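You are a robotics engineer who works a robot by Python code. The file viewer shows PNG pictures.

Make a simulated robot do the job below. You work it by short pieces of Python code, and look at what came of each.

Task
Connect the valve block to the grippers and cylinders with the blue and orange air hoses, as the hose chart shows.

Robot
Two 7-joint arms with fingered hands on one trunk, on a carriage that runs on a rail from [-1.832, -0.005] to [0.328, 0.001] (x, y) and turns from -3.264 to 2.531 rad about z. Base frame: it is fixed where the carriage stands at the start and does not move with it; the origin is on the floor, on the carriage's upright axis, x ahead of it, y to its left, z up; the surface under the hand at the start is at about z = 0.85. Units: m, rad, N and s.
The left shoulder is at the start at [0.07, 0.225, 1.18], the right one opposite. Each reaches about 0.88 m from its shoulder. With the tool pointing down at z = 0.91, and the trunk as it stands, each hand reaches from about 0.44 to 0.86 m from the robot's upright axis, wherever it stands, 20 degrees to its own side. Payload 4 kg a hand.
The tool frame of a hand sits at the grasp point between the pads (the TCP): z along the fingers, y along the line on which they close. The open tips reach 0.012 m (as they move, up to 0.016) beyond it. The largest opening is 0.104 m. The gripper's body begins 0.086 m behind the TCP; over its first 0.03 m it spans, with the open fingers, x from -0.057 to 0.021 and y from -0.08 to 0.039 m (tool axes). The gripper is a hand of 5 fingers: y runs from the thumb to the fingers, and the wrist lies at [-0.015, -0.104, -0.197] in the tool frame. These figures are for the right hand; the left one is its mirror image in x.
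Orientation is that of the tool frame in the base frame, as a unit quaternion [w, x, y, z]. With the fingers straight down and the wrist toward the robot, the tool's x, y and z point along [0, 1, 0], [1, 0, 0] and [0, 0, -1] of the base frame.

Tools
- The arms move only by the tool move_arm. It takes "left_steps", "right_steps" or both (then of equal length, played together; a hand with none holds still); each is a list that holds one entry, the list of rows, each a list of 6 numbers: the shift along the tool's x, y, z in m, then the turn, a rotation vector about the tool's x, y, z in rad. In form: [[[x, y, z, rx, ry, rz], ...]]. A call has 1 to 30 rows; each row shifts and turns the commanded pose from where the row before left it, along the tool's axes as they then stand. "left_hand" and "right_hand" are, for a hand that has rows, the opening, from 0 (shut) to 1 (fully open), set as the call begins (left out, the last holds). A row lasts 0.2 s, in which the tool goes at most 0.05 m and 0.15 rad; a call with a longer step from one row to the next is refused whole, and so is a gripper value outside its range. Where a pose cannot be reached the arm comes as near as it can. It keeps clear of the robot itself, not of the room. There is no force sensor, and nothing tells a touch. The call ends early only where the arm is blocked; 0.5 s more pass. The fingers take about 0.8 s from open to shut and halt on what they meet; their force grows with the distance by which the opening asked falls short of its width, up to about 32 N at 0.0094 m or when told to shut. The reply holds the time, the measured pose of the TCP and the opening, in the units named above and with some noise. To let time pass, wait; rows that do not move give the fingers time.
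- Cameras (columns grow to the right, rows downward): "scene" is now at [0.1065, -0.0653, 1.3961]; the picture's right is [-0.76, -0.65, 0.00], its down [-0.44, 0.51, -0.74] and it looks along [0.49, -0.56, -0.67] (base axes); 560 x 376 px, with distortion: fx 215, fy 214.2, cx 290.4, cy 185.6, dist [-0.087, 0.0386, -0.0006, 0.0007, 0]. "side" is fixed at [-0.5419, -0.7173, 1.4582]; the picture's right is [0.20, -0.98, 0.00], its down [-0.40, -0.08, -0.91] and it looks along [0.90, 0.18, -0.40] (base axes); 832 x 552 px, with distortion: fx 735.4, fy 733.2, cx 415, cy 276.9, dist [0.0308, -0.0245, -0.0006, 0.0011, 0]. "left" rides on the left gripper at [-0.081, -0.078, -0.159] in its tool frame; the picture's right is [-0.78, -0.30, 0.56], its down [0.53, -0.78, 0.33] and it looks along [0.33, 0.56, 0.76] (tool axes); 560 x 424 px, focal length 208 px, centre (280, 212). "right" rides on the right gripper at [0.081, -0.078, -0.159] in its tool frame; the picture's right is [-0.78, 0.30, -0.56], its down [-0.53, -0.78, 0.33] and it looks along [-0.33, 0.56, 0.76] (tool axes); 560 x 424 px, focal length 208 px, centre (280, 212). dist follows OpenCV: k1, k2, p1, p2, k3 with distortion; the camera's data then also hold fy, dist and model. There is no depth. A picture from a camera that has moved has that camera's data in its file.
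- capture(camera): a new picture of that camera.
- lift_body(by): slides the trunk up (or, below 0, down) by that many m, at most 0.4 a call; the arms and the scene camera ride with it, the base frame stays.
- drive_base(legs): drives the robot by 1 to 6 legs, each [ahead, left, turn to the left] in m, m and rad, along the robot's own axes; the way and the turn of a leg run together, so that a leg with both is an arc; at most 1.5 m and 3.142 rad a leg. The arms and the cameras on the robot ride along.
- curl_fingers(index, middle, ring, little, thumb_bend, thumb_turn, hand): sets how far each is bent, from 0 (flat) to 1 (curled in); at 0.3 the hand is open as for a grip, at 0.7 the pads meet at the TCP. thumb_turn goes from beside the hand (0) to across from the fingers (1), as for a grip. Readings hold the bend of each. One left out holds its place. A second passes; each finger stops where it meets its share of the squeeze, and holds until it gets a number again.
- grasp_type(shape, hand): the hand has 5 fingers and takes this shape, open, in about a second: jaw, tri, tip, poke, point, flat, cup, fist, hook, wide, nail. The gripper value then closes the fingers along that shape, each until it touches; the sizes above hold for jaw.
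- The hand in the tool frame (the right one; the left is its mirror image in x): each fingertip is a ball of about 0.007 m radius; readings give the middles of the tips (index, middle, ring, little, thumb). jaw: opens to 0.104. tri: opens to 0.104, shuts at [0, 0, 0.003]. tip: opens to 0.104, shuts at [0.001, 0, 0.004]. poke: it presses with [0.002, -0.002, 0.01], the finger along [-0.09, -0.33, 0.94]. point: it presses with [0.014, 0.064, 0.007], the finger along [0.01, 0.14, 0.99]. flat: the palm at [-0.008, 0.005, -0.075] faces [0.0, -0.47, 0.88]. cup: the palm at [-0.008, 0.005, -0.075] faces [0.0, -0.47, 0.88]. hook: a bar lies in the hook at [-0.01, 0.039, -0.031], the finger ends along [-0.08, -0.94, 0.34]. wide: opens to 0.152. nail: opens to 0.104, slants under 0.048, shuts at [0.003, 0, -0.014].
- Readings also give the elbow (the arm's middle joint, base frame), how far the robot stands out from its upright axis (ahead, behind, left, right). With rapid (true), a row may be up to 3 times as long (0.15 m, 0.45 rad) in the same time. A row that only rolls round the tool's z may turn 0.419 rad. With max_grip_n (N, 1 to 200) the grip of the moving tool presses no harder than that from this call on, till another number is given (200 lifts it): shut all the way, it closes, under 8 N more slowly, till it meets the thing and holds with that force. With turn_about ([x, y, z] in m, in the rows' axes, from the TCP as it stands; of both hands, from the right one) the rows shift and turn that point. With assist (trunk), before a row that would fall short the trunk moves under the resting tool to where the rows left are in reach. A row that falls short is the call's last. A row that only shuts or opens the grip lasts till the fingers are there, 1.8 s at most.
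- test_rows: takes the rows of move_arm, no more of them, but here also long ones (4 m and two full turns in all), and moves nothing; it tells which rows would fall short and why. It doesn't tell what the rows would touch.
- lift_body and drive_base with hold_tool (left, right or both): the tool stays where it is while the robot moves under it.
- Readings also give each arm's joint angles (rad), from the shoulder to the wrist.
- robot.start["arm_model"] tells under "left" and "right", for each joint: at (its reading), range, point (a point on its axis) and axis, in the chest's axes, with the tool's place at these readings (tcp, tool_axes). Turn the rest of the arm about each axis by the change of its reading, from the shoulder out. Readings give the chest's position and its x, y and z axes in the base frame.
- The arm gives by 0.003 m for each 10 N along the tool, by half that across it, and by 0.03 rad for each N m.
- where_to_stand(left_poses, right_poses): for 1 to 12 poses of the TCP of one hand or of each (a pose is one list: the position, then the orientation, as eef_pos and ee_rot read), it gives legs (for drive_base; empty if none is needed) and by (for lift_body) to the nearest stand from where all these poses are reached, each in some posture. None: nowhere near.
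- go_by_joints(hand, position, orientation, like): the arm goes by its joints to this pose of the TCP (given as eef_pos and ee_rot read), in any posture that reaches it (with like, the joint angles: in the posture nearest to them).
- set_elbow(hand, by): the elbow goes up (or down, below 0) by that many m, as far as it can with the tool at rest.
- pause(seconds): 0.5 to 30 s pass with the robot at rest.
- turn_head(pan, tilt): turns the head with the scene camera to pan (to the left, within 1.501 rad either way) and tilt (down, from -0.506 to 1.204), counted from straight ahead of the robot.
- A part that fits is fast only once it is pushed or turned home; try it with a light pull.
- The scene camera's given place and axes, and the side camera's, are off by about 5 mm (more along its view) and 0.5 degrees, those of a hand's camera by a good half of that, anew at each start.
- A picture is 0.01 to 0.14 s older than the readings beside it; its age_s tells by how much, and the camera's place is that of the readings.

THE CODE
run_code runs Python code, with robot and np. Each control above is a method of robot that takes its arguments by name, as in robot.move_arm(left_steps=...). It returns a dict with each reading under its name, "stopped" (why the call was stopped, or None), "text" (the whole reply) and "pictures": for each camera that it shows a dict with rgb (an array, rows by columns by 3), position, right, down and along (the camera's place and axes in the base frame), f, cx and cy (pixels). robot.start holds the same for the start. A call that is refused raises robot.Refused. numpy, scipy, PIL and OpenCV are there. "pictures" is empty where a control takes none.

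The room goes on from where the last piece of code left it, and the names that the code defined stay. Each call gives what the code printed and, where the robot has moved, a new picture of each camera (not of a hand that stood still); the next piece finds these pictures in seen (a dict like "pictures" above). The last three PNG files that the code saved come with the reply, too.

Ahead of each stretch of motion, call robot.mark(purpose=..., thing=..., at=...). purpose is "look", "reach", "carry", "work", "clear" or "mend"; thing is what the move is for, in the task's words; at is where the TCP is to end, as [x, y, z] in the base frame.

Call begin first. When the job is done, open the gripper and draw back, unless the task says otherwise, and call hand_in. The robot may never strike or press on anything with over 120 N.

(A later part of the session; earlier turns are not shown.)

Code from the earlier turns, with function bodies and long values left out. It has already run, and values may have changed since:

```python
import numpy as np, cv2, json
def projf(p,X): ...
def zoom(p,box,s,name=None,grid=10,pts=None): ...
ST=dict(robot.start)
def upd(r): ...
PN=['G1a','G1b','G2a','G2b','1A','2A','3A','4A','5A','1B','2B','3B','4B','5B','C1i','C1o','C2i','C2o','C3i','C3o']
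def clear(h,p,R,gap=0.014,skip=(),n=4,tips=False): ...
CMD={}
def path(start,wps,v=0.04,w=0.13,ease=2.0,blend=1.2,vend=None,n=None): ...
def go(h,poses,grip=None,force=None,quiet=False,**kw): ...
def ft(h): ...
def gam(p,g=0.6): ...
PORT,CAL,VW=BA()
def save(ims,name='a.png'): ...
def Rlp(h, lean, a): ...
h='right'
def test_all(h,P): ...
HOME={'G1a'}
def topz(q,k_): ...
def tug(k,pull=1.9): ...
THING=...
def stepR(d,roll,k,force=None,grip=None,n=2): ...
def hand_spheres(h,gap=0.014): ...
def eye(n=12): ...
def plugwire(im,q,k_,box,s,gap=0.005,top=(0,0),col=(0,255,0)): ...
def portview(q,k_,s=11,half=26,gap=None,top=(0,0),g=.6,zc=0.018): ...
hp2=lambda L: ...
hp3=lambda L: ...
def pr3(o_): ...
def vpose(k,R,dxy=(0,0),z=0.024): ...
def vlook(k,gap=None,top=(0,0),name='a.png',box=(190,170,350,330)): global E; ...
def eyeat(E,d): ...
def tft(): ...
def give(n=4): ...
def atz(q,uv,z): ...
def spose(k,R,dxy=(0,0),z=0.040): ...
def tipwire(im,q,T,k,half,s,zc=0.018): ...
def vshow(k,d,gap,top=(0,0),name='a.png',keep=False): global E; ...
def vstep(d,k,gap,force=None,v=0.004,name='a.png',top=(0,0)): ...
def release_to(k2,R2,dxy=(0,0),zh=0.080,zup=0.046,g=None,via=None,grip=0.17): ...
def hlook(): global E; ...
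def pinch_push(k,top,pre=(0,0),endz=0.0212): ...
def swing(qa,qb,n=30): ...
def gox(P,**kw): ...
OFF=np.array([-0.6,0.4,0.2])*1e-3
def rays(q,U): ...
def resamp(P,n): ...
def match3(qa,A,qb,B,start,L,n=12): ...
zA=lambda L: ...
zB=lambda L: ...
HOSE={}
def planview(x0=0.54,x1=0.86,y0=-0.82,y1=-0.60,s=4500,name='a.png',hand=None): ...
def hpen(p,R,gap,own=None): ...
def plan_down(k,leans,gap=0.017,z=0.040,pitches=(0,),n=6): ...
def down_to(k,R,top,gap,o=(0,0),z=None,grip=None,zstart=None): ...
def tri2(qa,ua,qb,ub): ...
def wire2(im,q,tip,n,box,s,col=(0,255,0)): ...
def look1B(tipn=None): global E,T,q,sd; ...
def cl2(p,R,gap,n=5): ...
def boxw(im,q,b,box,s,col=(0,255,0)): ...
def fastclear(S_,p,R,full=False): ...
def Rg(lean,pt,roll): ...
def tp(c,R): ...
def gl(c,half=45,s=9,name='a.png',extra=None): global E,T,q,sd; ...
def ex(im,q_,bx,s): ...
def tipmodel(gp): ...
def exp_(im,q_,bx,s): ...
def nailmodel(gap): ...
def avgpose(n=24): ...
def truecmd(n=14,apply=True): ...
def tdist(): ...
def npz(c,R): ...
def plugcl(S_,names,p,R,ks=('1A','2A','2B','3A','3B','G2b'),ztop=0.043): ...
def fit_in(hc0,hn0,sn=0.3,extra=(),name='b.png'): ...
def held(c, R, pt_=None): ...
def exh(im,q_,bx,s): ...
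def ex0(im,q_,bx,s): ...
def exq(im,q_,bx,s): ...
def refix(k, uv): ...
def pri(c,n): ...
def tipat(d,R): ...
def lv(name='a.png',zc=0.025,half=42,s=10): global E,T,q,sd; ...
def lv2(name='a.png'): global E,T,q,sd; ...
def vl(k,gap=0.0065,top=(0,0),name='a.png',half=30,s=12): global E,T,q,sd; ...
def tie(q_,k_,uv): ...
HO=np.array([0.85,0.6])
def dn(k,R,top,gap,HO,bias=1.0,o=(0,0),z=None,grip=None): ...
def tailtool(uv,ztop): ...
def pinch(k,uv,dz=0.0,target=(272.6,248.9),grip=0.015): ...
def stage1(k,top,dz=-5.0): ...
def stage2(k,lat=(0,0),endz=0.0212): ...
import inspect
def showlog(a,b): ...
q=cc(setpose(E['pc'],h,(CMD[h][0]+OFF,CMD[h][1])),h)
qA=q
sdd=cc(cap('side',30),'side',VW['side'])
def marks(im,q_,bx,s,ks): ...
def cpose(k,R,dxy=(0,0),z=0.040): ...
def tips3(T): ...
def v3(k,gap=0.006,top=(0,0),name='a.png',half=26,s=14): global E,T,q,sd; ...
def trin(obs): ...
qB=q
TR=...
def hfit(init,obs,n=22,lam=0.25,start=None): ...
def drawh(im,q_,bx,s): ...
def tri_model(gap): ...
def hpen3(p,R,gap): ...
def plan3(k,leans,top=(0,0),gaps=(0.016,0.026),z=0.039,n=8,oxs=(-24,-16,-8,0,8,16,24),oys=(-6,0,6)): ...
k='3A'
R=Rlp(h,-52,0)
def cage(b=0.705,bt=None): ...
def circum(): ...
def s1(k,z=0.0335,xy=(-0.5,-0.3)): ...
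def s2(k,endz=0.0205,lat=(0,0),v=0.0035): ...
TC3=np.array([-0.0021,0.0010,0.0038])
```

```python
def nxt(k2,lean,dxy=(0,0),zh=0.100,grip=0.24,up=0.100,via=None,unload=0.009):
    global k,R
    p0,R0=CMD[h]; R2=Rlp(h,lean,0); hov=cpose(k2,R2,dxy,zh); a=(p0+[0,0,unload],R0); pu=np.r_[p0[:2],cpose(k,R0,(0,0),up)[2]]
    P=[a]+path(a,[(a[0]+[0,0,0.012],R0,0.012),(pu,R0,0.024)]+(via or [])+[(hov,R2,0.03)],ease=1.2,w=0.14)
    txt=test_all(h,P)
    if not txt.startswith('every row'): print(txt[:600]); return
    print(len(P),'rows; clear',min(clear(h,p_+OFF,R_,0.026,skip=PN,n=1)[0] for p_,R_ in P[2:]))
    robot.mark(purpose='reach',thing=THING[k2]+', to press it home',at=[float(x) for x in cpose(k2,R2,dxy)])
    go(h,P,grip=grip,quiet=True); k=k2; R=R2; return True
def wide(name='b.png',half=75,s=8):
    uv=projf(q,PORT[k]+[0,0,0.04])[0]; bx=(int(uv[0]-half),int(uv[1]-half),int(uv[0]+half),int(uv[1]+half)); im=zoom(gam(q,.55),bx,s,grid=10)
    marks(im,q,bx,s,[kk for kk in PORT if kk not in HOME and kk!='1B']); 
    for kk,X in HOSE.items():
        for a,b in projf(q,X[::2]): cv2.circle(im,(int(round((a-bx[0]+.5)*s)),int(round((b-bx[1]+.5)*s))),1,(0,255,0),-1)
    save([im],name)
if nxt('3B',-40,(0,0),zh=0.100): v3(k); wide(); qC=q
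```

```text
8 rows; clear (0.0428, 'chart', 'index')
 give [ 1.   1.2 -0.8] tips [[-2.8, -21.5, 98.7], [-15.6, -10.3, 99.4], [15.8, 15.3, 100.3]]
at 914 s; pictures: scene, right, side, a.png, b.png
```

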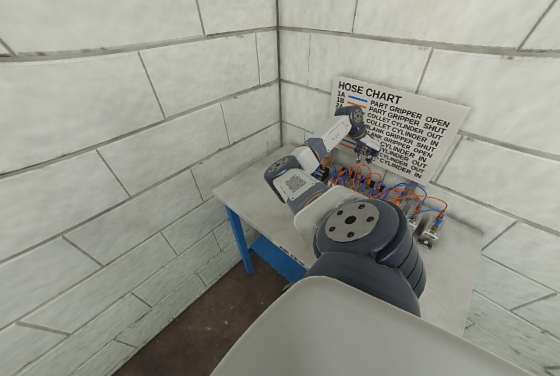

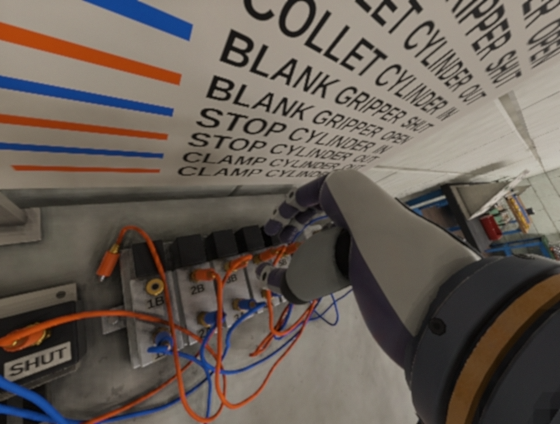

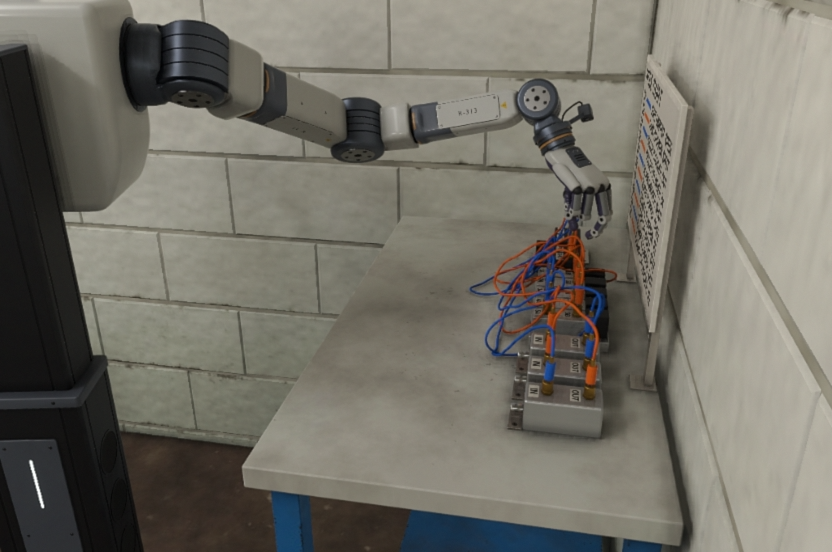

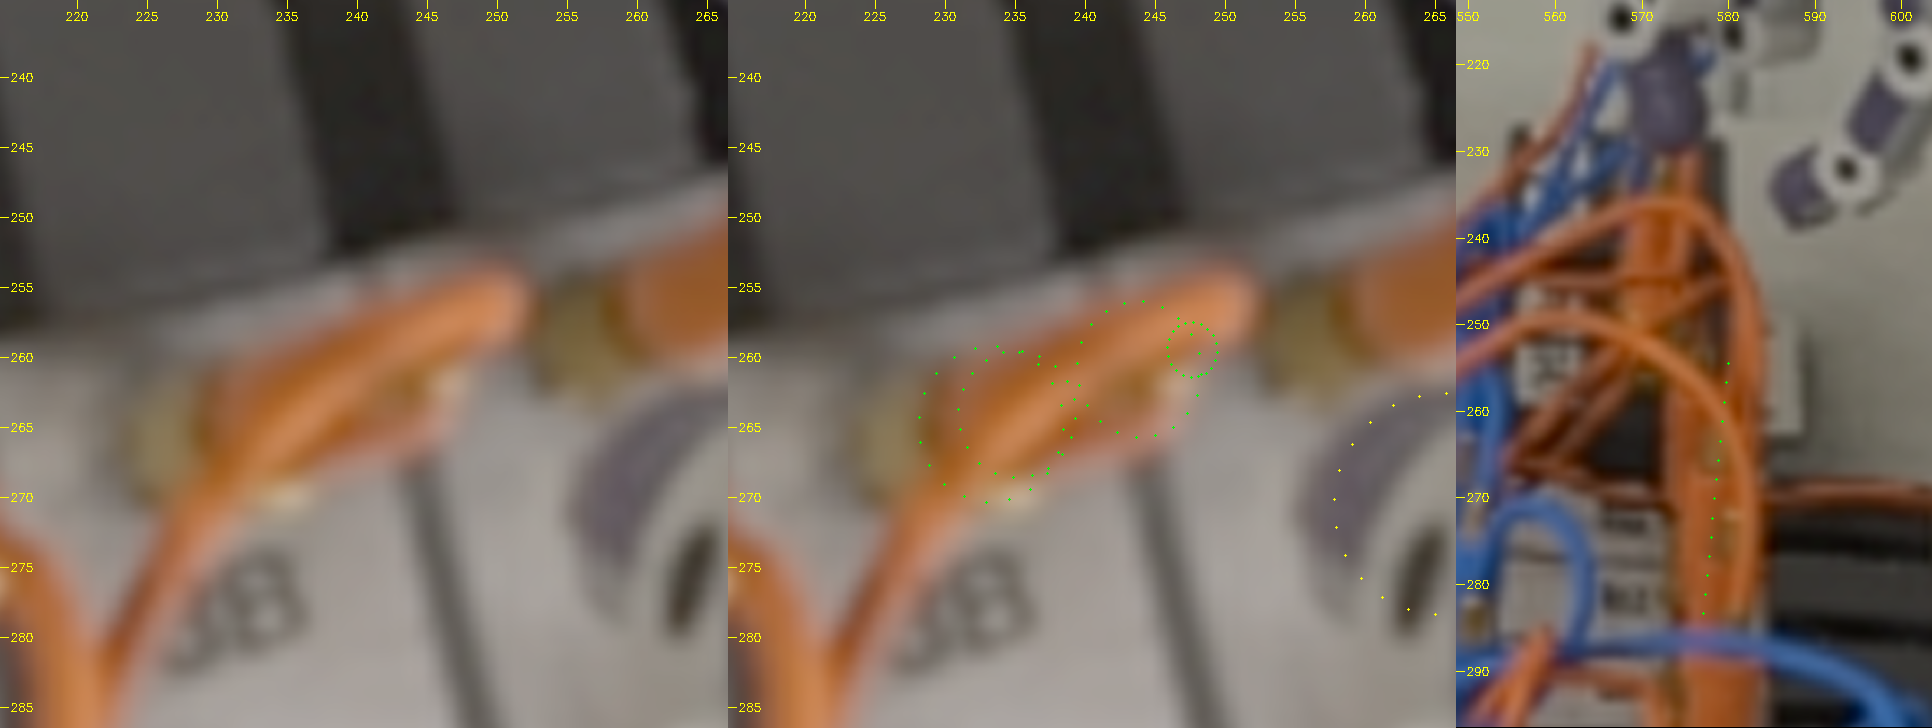

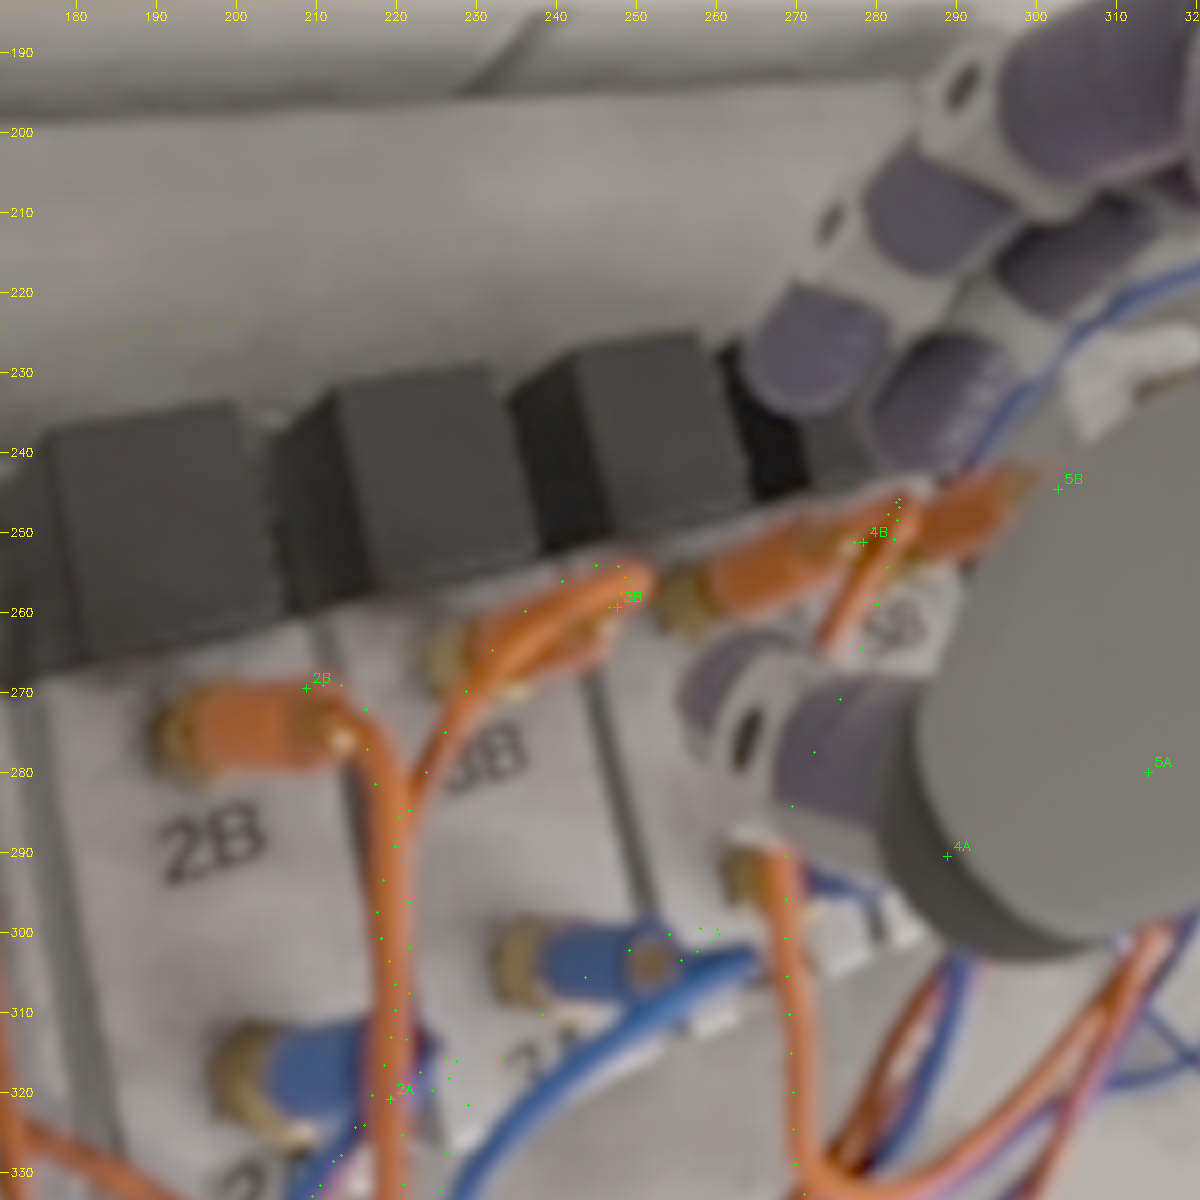

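```python
def topof(k_,obs,z=0.040):
    X,r_=trin(obs); print(k_,((X-PORT[k_])*1e3).round(1),r_,[((atz(q_,uv,PORT[k_][2]+z)-PORT[k_])*1e3)[:2].round(1).tolist() for q_,uv in obs])
topof('3B',[(qC,(246.3,260.3)),(qB,(265.5,219.5))])
topof('2B',[(qC,(212.8,274.3)),(qB,(236.0,205.5))])
topof('4B',[(qC,(276.5,250.5)),(qA,(285.5,322.5))])
plan3('3B',[-45,-40,-35],top=(1,0.5),gaps=(0.018,0.025),n=4,oxs=(-8,0,8),oys=(-4,0,4))
```

```text
3B [ 1.5  0.5 41. ] [[-0.1, 0.0], [0.1, 0.0]] [[0.8, 0.4], [1.2, -0.1]]
2B [-3.7  5.5 39.6] [[-0.0, 0.0], [0.0, 0.0]] [[-3.5, 5.5], [-3.6, 5.7]]
4B [ 0.2 -1.6 38. ] [[-0.2, 0.2], [0.3, 0.2]] [[1.2, -1.7], [1.2, -0.1]]
   (2.6, -45, 0.018, (0, 4), -2.1, ('4B', 'mid'), 'sweep', -5.2, 'upper', 4.2)
   (2.8, -40, 0.018, (0, 0), -2.6, ('4B', 'mid'), 'sweep', -6.6, 'upper', 5.6)
   (3.0, -45, 0.025, (0, 0), -1.9, ('4B', 'mid'), 'sweep', -4.0, 'upper', 4.2)
   (3.0, -45, 0.025, (0, 4), -3.0, ('4B', 'mid'), 'sweep', -5.0, 'upper', 4.2)
at 914 s; pictures: none, as the robot has not moved
```

```python
def down3(top,o=(0,0),grip=0.19,z=0.039,lean=None):
    global R
    if lean is not None: R=Rlp(h,lean,0)
    top=np.array(top,float)-HO*0.6; o=R[:2,0]*o[0]+R[:2,1]*o[1]; pg=cpose(k,R,top,z); zn=((CMD[h][0]+OFF+CMD[h][1]@TC3)-PORT[k])[2]
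    wp=[(cpose(k,R,top+o,min(zn-0.004,0.092)),R,0.012),(cpose(k,R,top+o,z+(0.008 if np.hypot(*o)>6 else 0.016)),R,0.017),(pg,R,0.008)]
    return gox(path(CMD[h],wp,ease=1.2,w=0.14),grip=grip,quiet=True)
def work(): robot.mark(purpose='work',thing=THING[k]+': press it home',at=[float(x) for x in cpose(k,R,(0,0),0.030)])
top=(1.2,0.3)
if down3(top,o=(0,2),grip=0.19):
    print(give(0)[0].round(1)); work(); cage(0.708); v3(k,0.006,top)
```

```text
[ 0.9 -0.4 -0.9]
 tips idx [5.8 7.5 4.4] mid [-11.7   9.1   4. ] thumb [-0.2 -6.6  1.4] bend [0.69, 0.69, 0.95, 0.96, 0.69, 1.0]
 cage centre [-3.4  3.1] R 10.2 z [4.4 4.  1.4]
 give [ 1.1 -0.7 -1.6] tips [[3.1, -10.5, 37.6], [-11.3, -0.5, 38.0], [7.6, 4.2, 40.6]]
at 918 s; pictures: scene, right, side, a.png
```

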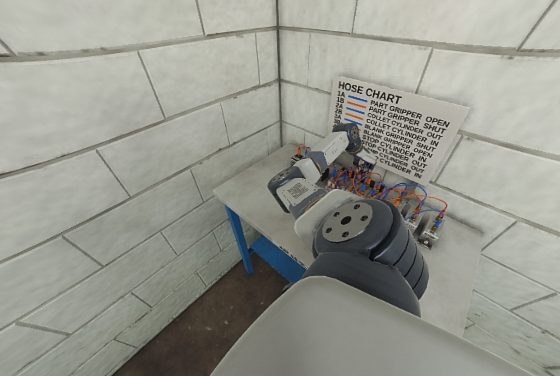

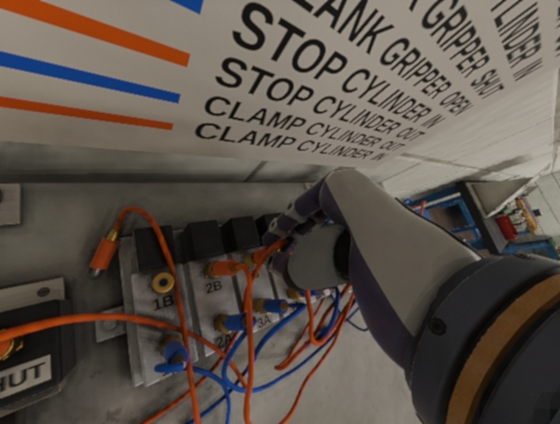

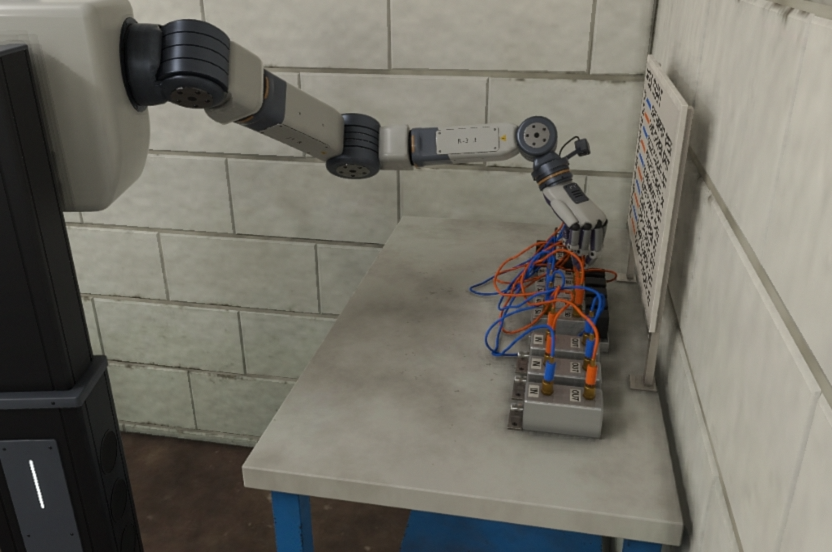

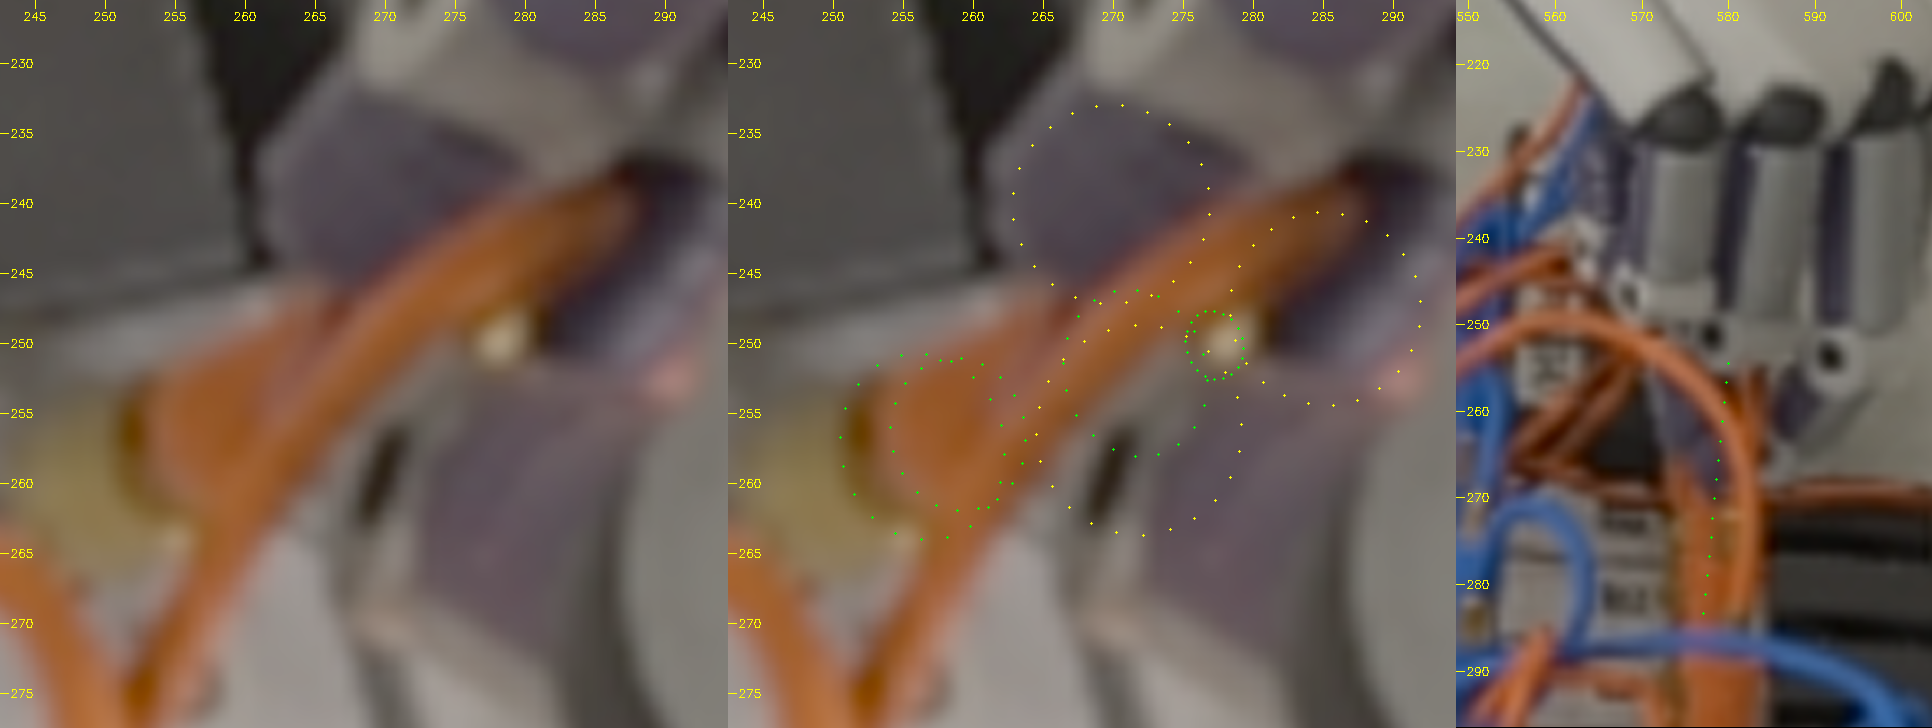

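```python
def press3(xy=(-0.5,-0.3),endz=0.0205,v=0.0035):
    p,R=CMD[h]; p1=cpose(k,R,xy,0.0335); pm=np.r_[p[:2]+(p1[:2]-p[:2])*0.9,p[2]+(p1[2]-p[2])*0.3]
    go(h,path(CMD[h],[(pm,R,0.003),(p1,R,0.003),(cpose(k,R,xy,endz),R,v)],ease=1),quiet=True); ft(h); circum(); g=give(0)[0]
    zt=endz*1e3+g[2]-(np.array(ST[h+'_fingertips'])[[0,1,4],2].mean()-TC3[2])*1e3; print(' tips z %.1f  ~%.0f N'%(zt,g[2]/0.3)); return g
g=press3((-0.3,0.3)); v3(k,0.0,(0,0))
```

```text
tips idx [8.1 9.  4.3] mid [-11.4  12.3   5.6] thumb [ 1.3 -7.8  2.2] bend [0.66, 0.64, 0.95, 0.96, 0.67, 1.0]
 cage centre [-2.8  3.6] R 12.2 z [4.3 5.6 2.2]
 tips z 19.6  ~-2 N
 give [ 0.7 -0.1 -0.7] tips [[2.7, -12.4, 19.7], [-14.3, -2.4, 18.4], [8.3, 4.8, 21.8]]
at 923 s; pictures: scene, right, side, a.png
```

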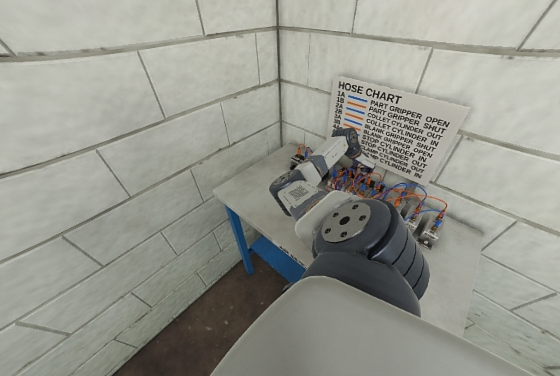

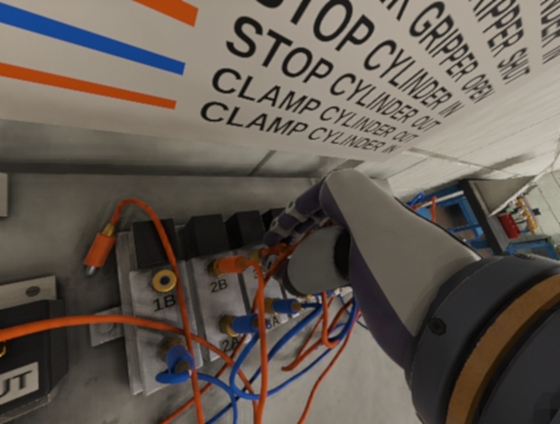

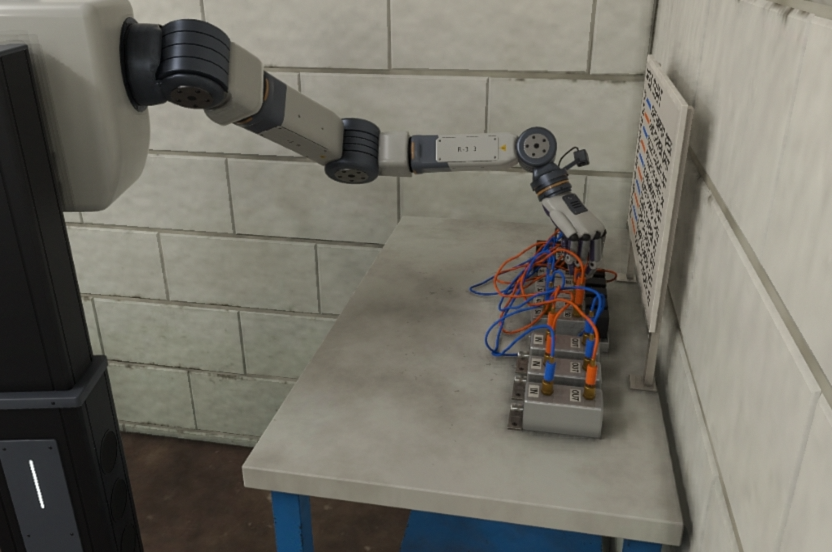

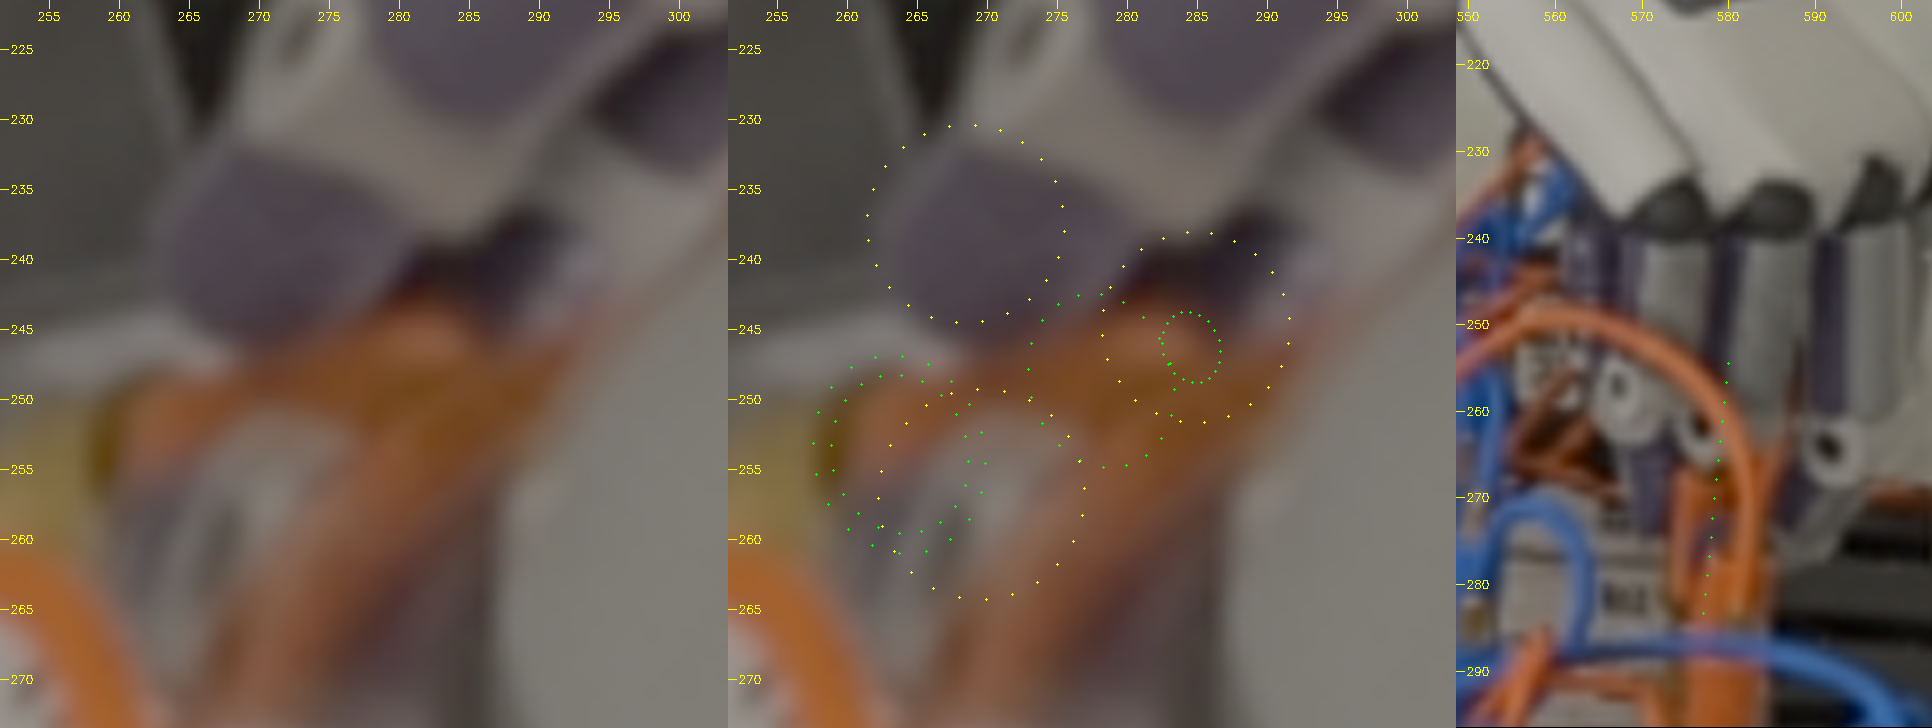

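```python
robot.mark(purpose='mend',thing=THING[k]+': grip anew above its shoulder',at=[float(x) for x in cpose(k,R,(0,0),0.042)])
p0,_=CMD[h]; pe=cpose(k,R,(-0.3,0.3),0.0425)
go(h,[(p0,R)]+path((p0,R),[(pe,R,0.009)],ease=1),grip=0.15,quiet=True); ft(h); print(give(0)[0].round(1))
def cage(bi=0.712,bm=0.718,bt=0.703):
    r=upd(robot.curl_fingers(index=bi,middle=bm,thumb_bend=bt,hand='right')); ft(h); return circum()
work(); cage(); v3(k,0.006,(0,0))
```

```text
tips idx [ 9.2 14.9  4. ] mid [-8.1 13.9  3.7] thumb [  0.3 -16.    3.2] bend [0.63, 0.64, 0.95, 0.96, 0.64, 1.0]
[ 1.2 -0.  -0.6]
 tips idx [6.2 4.9 3.4] mid [-11.3   6.2   2. ] thumb [-0.5 -8.   2.1] bend [0.71, 0.71, 0.95, 0.96, 0.69, 1.0]
 cage centre [-2.9  1.4] R 9.7 z [3.4 2.  2.1]
 give [ 1.2 -0.  -0.8] tips [[4.2, -8.0, 42.5], [-10.1, 2.2, 43.9], [7.3, 6.1, 43.8]]
at 925 s; pictures: scene, right, side, a.png
```

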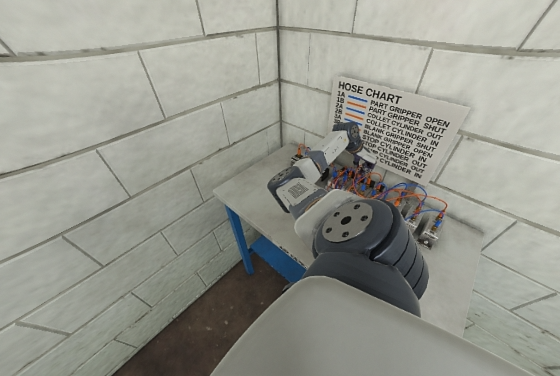

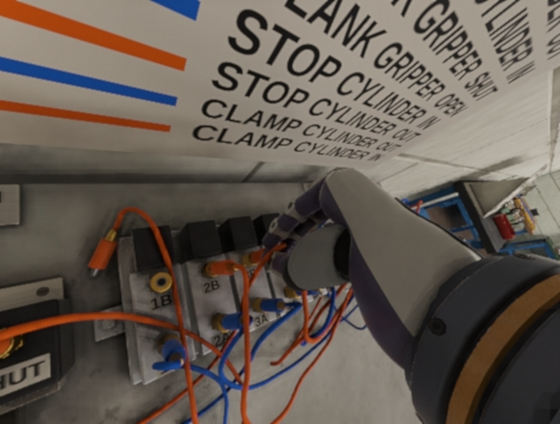

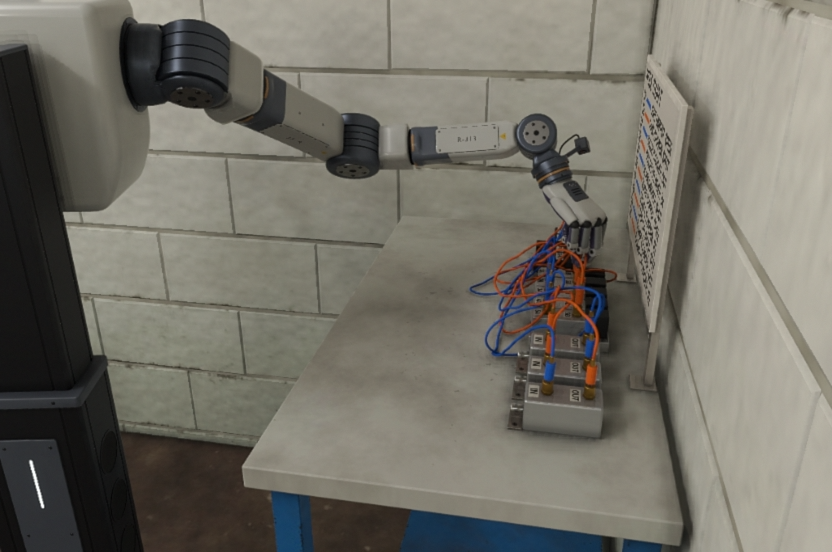

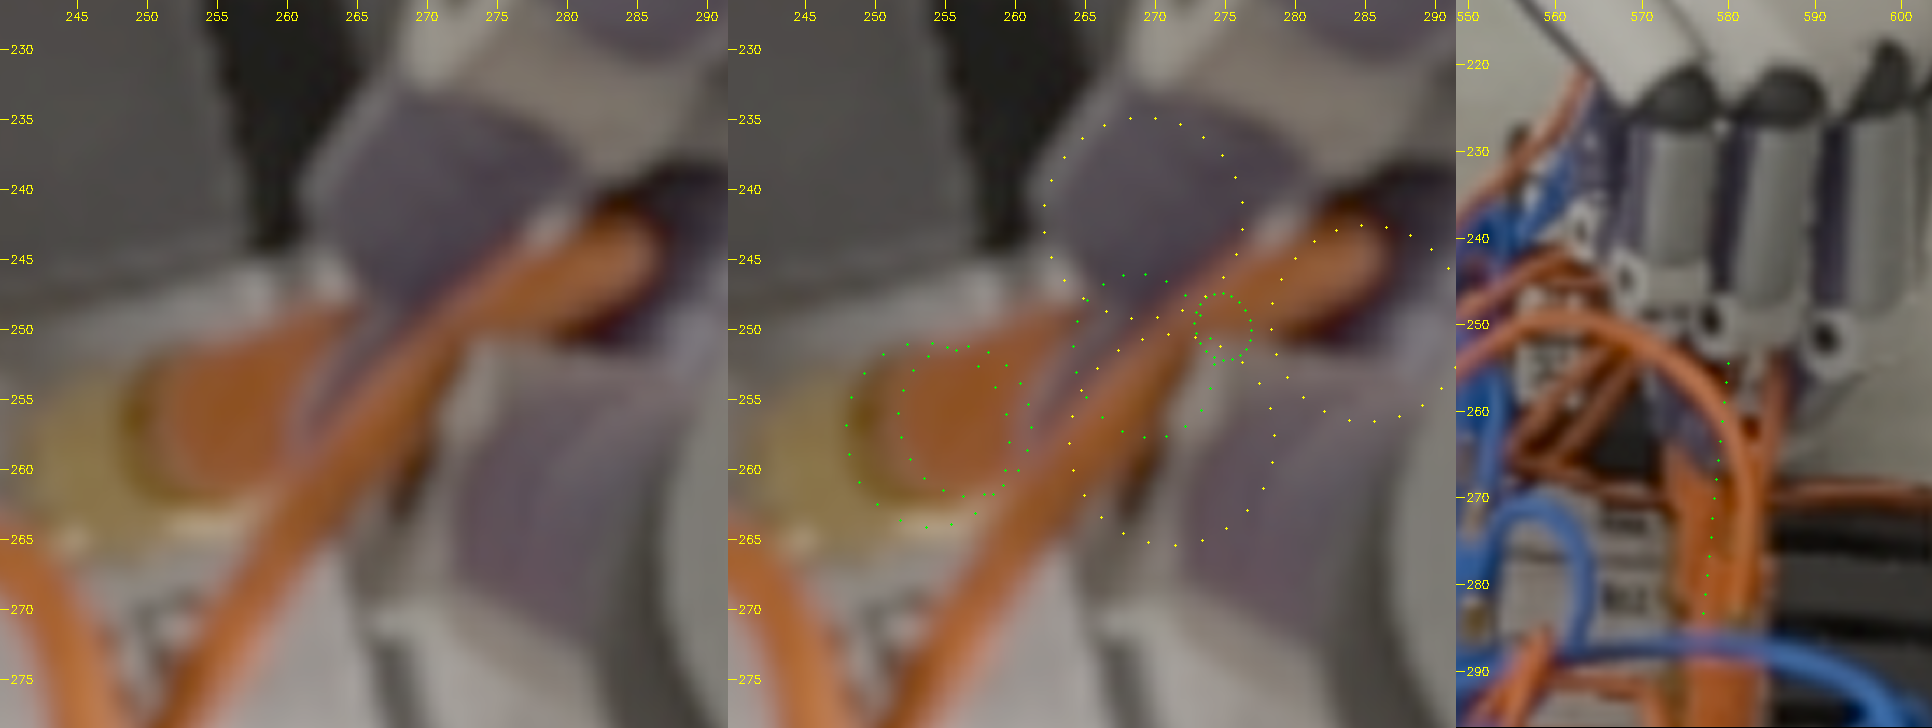

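```python
TC3=np.array([-0.0026,0.0013,0.0028])
s1(k,z=0.0335,xy=(-0.8,-0.1)); v3(k,0.006,(0,0))
```

```text
tips idx [4.5 4.5 1.6] mid [-12.4   2.1   1.6] thumb [ 0.8 -8.7  2.1] bend [0.71, 0.72, 0.95, 0.96, 0.67, 1.0]
 cage centre [-3.4 -0.4] R 9.3 z [1.6 1.6 2.1]
 tips z 36.4  ~10 N
 give [-0.8  0.3  2.9] tips [[2.2, -7.0, 36.2], [-9.2, 5.7, 36.2], [7.8, 5.5, 35.7]]
at 928 s; pictures: scene, right, side, a.png
```

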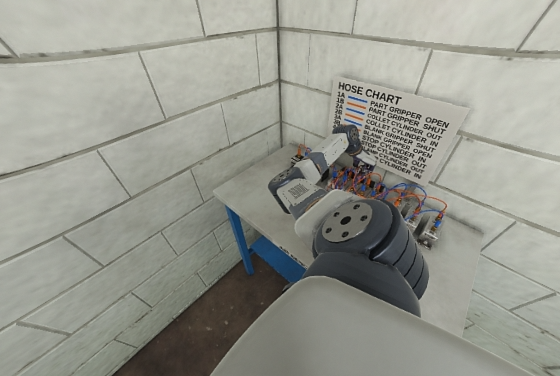

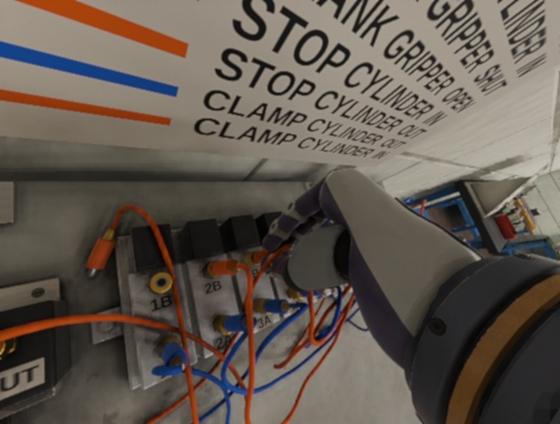

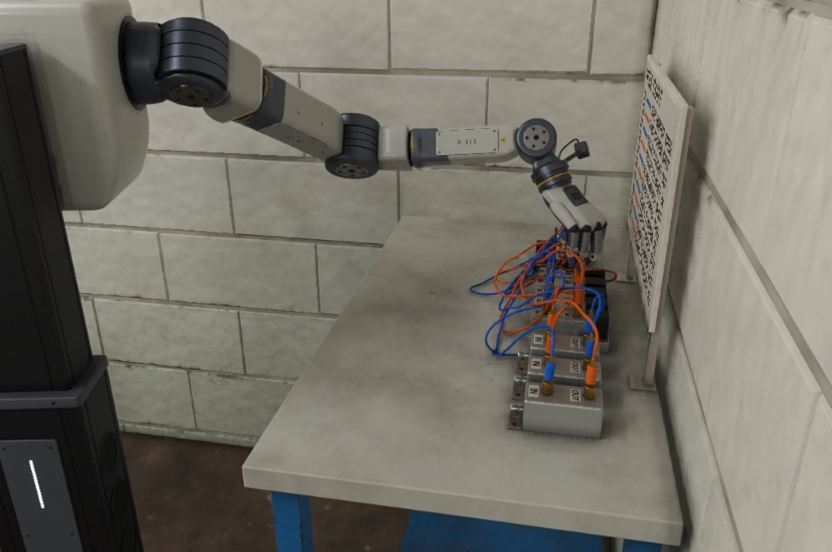

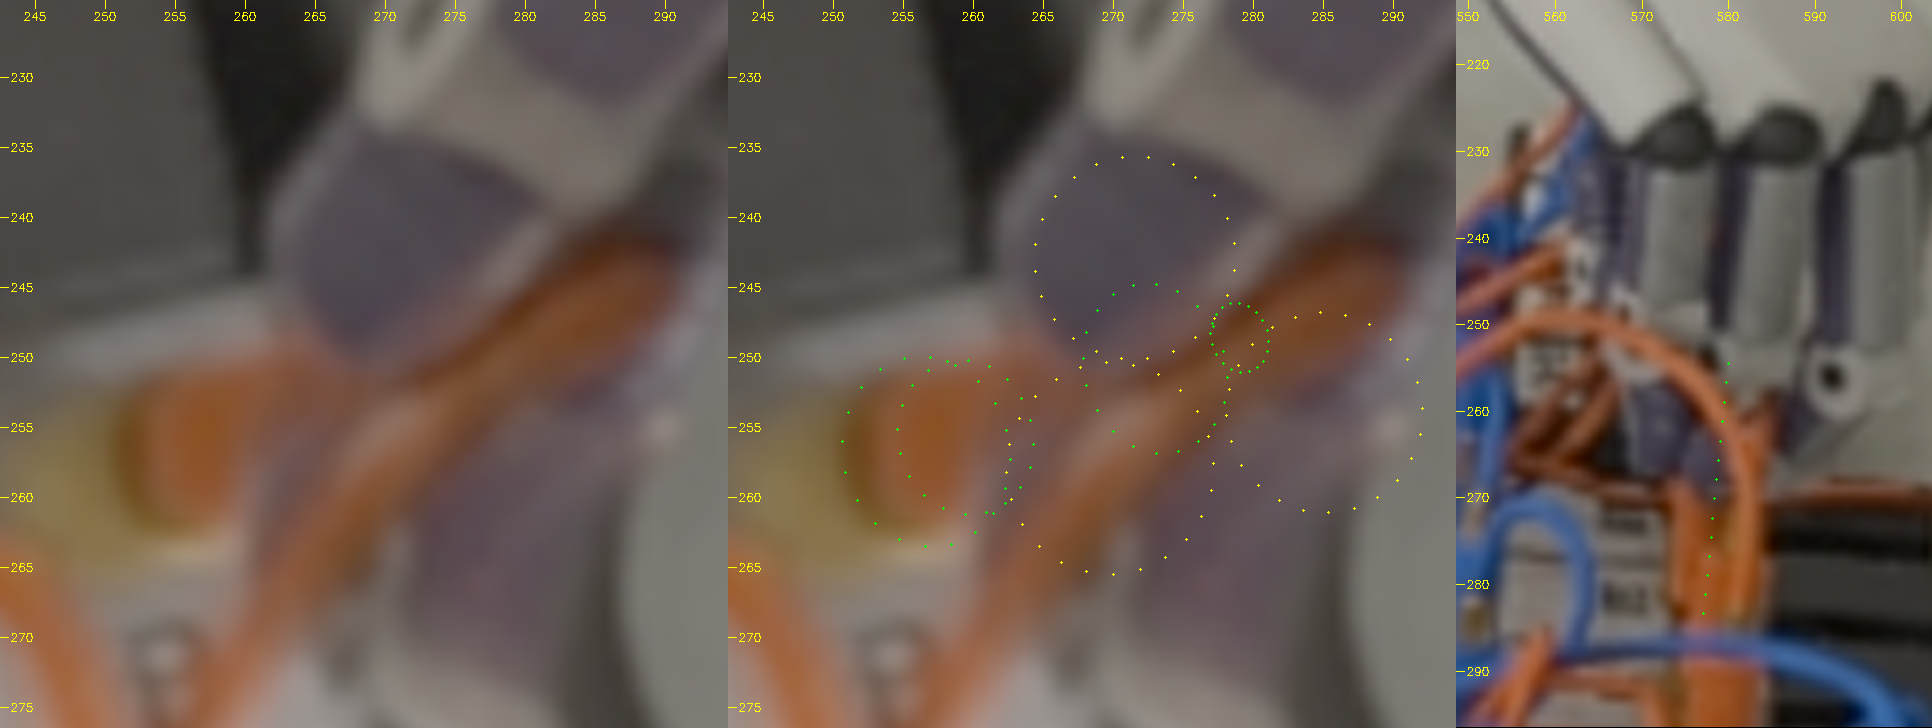

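```python
g=s2(k,lat=(-0.5,-1.2),v=0.004); v3(k,0.0,(0,0))
```

```text
tips idx [6.1 5.2 3.1] mid [-8.4  4.9 -1.6] thumb [ -2.6 -13.7   5.1] bend [0.71, 0.72, 0.95, 0.96, 0.7, 1.0]
 cage centre [-1. -3.] R 10.8 z [ 3.1 -1.6  5.1]
 tips z 30.0  ~32 N
 give [-1.3  0.6  9.5] tips [[2.2, -9.6, 25.0], [-8.7, -0.0, 29.7], [7.7, 10.5, 23.0]]
at 929 s; pictures: scene, right, side, a.png
```

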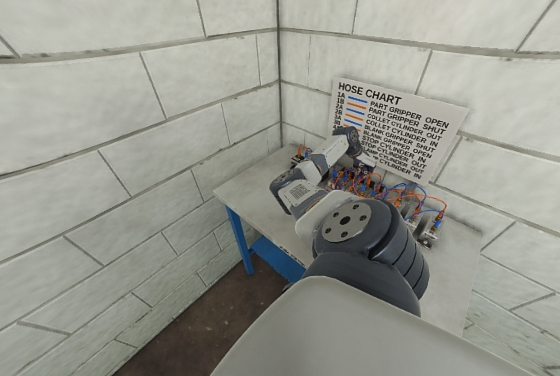

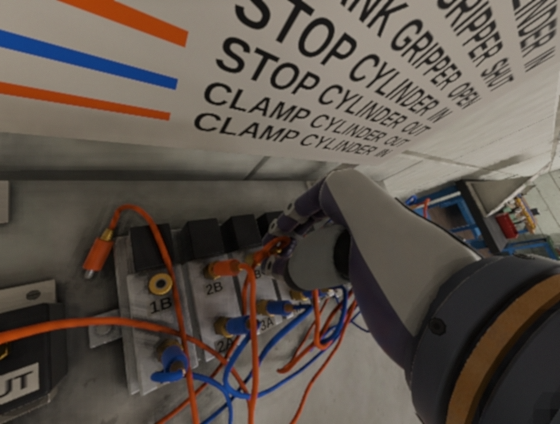

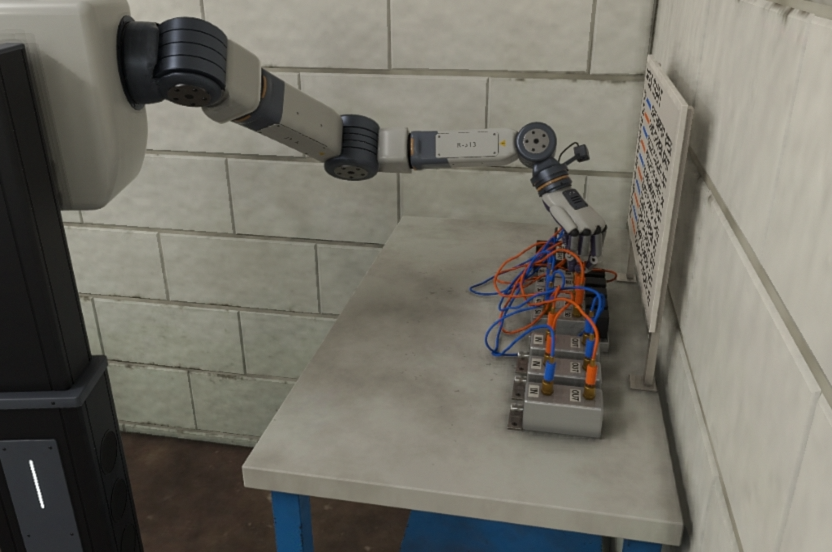

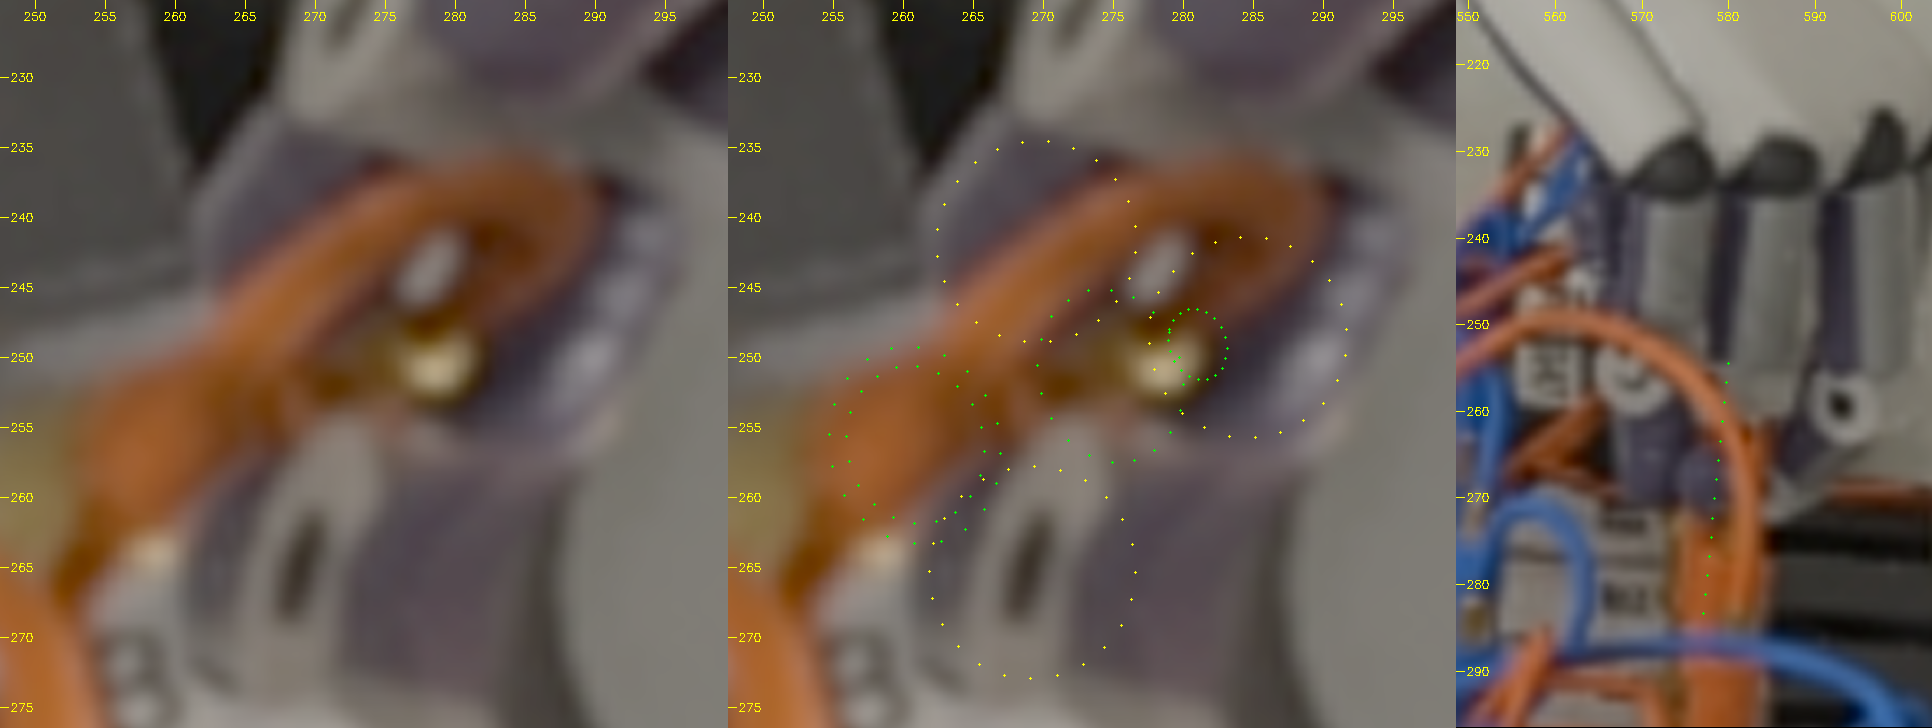

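```python
HOME.add('3B')
src=inspect.getsource(v3).replace("T=(CMD[h][0]+OFF+g*0.5e-3,CMD[h][1])","T=(CMD[h][0]+OFF+g*np.array([.5,.5,1 if g[2]>2 else .5])*1e-3,CMD[h][1])"); exec(src)
if nxt('2B',-30,(-4,5),zh=0.090,grip=0.2,up=0.092): v3(k,0.006,(-3.7,5.5)); wide(); qD=q
```

```text
7 rows; clear (0.0414, 'chart', 'index')
 give [ 0.9  0.3 -0.5] tips [[-1.6, -14.7, 88.6], [-17.7, -6.5, 88.2], [7.8, 20.6, 90.1]]
at 931 s; pictures: scene, right, left, side, a.png, b.png
```

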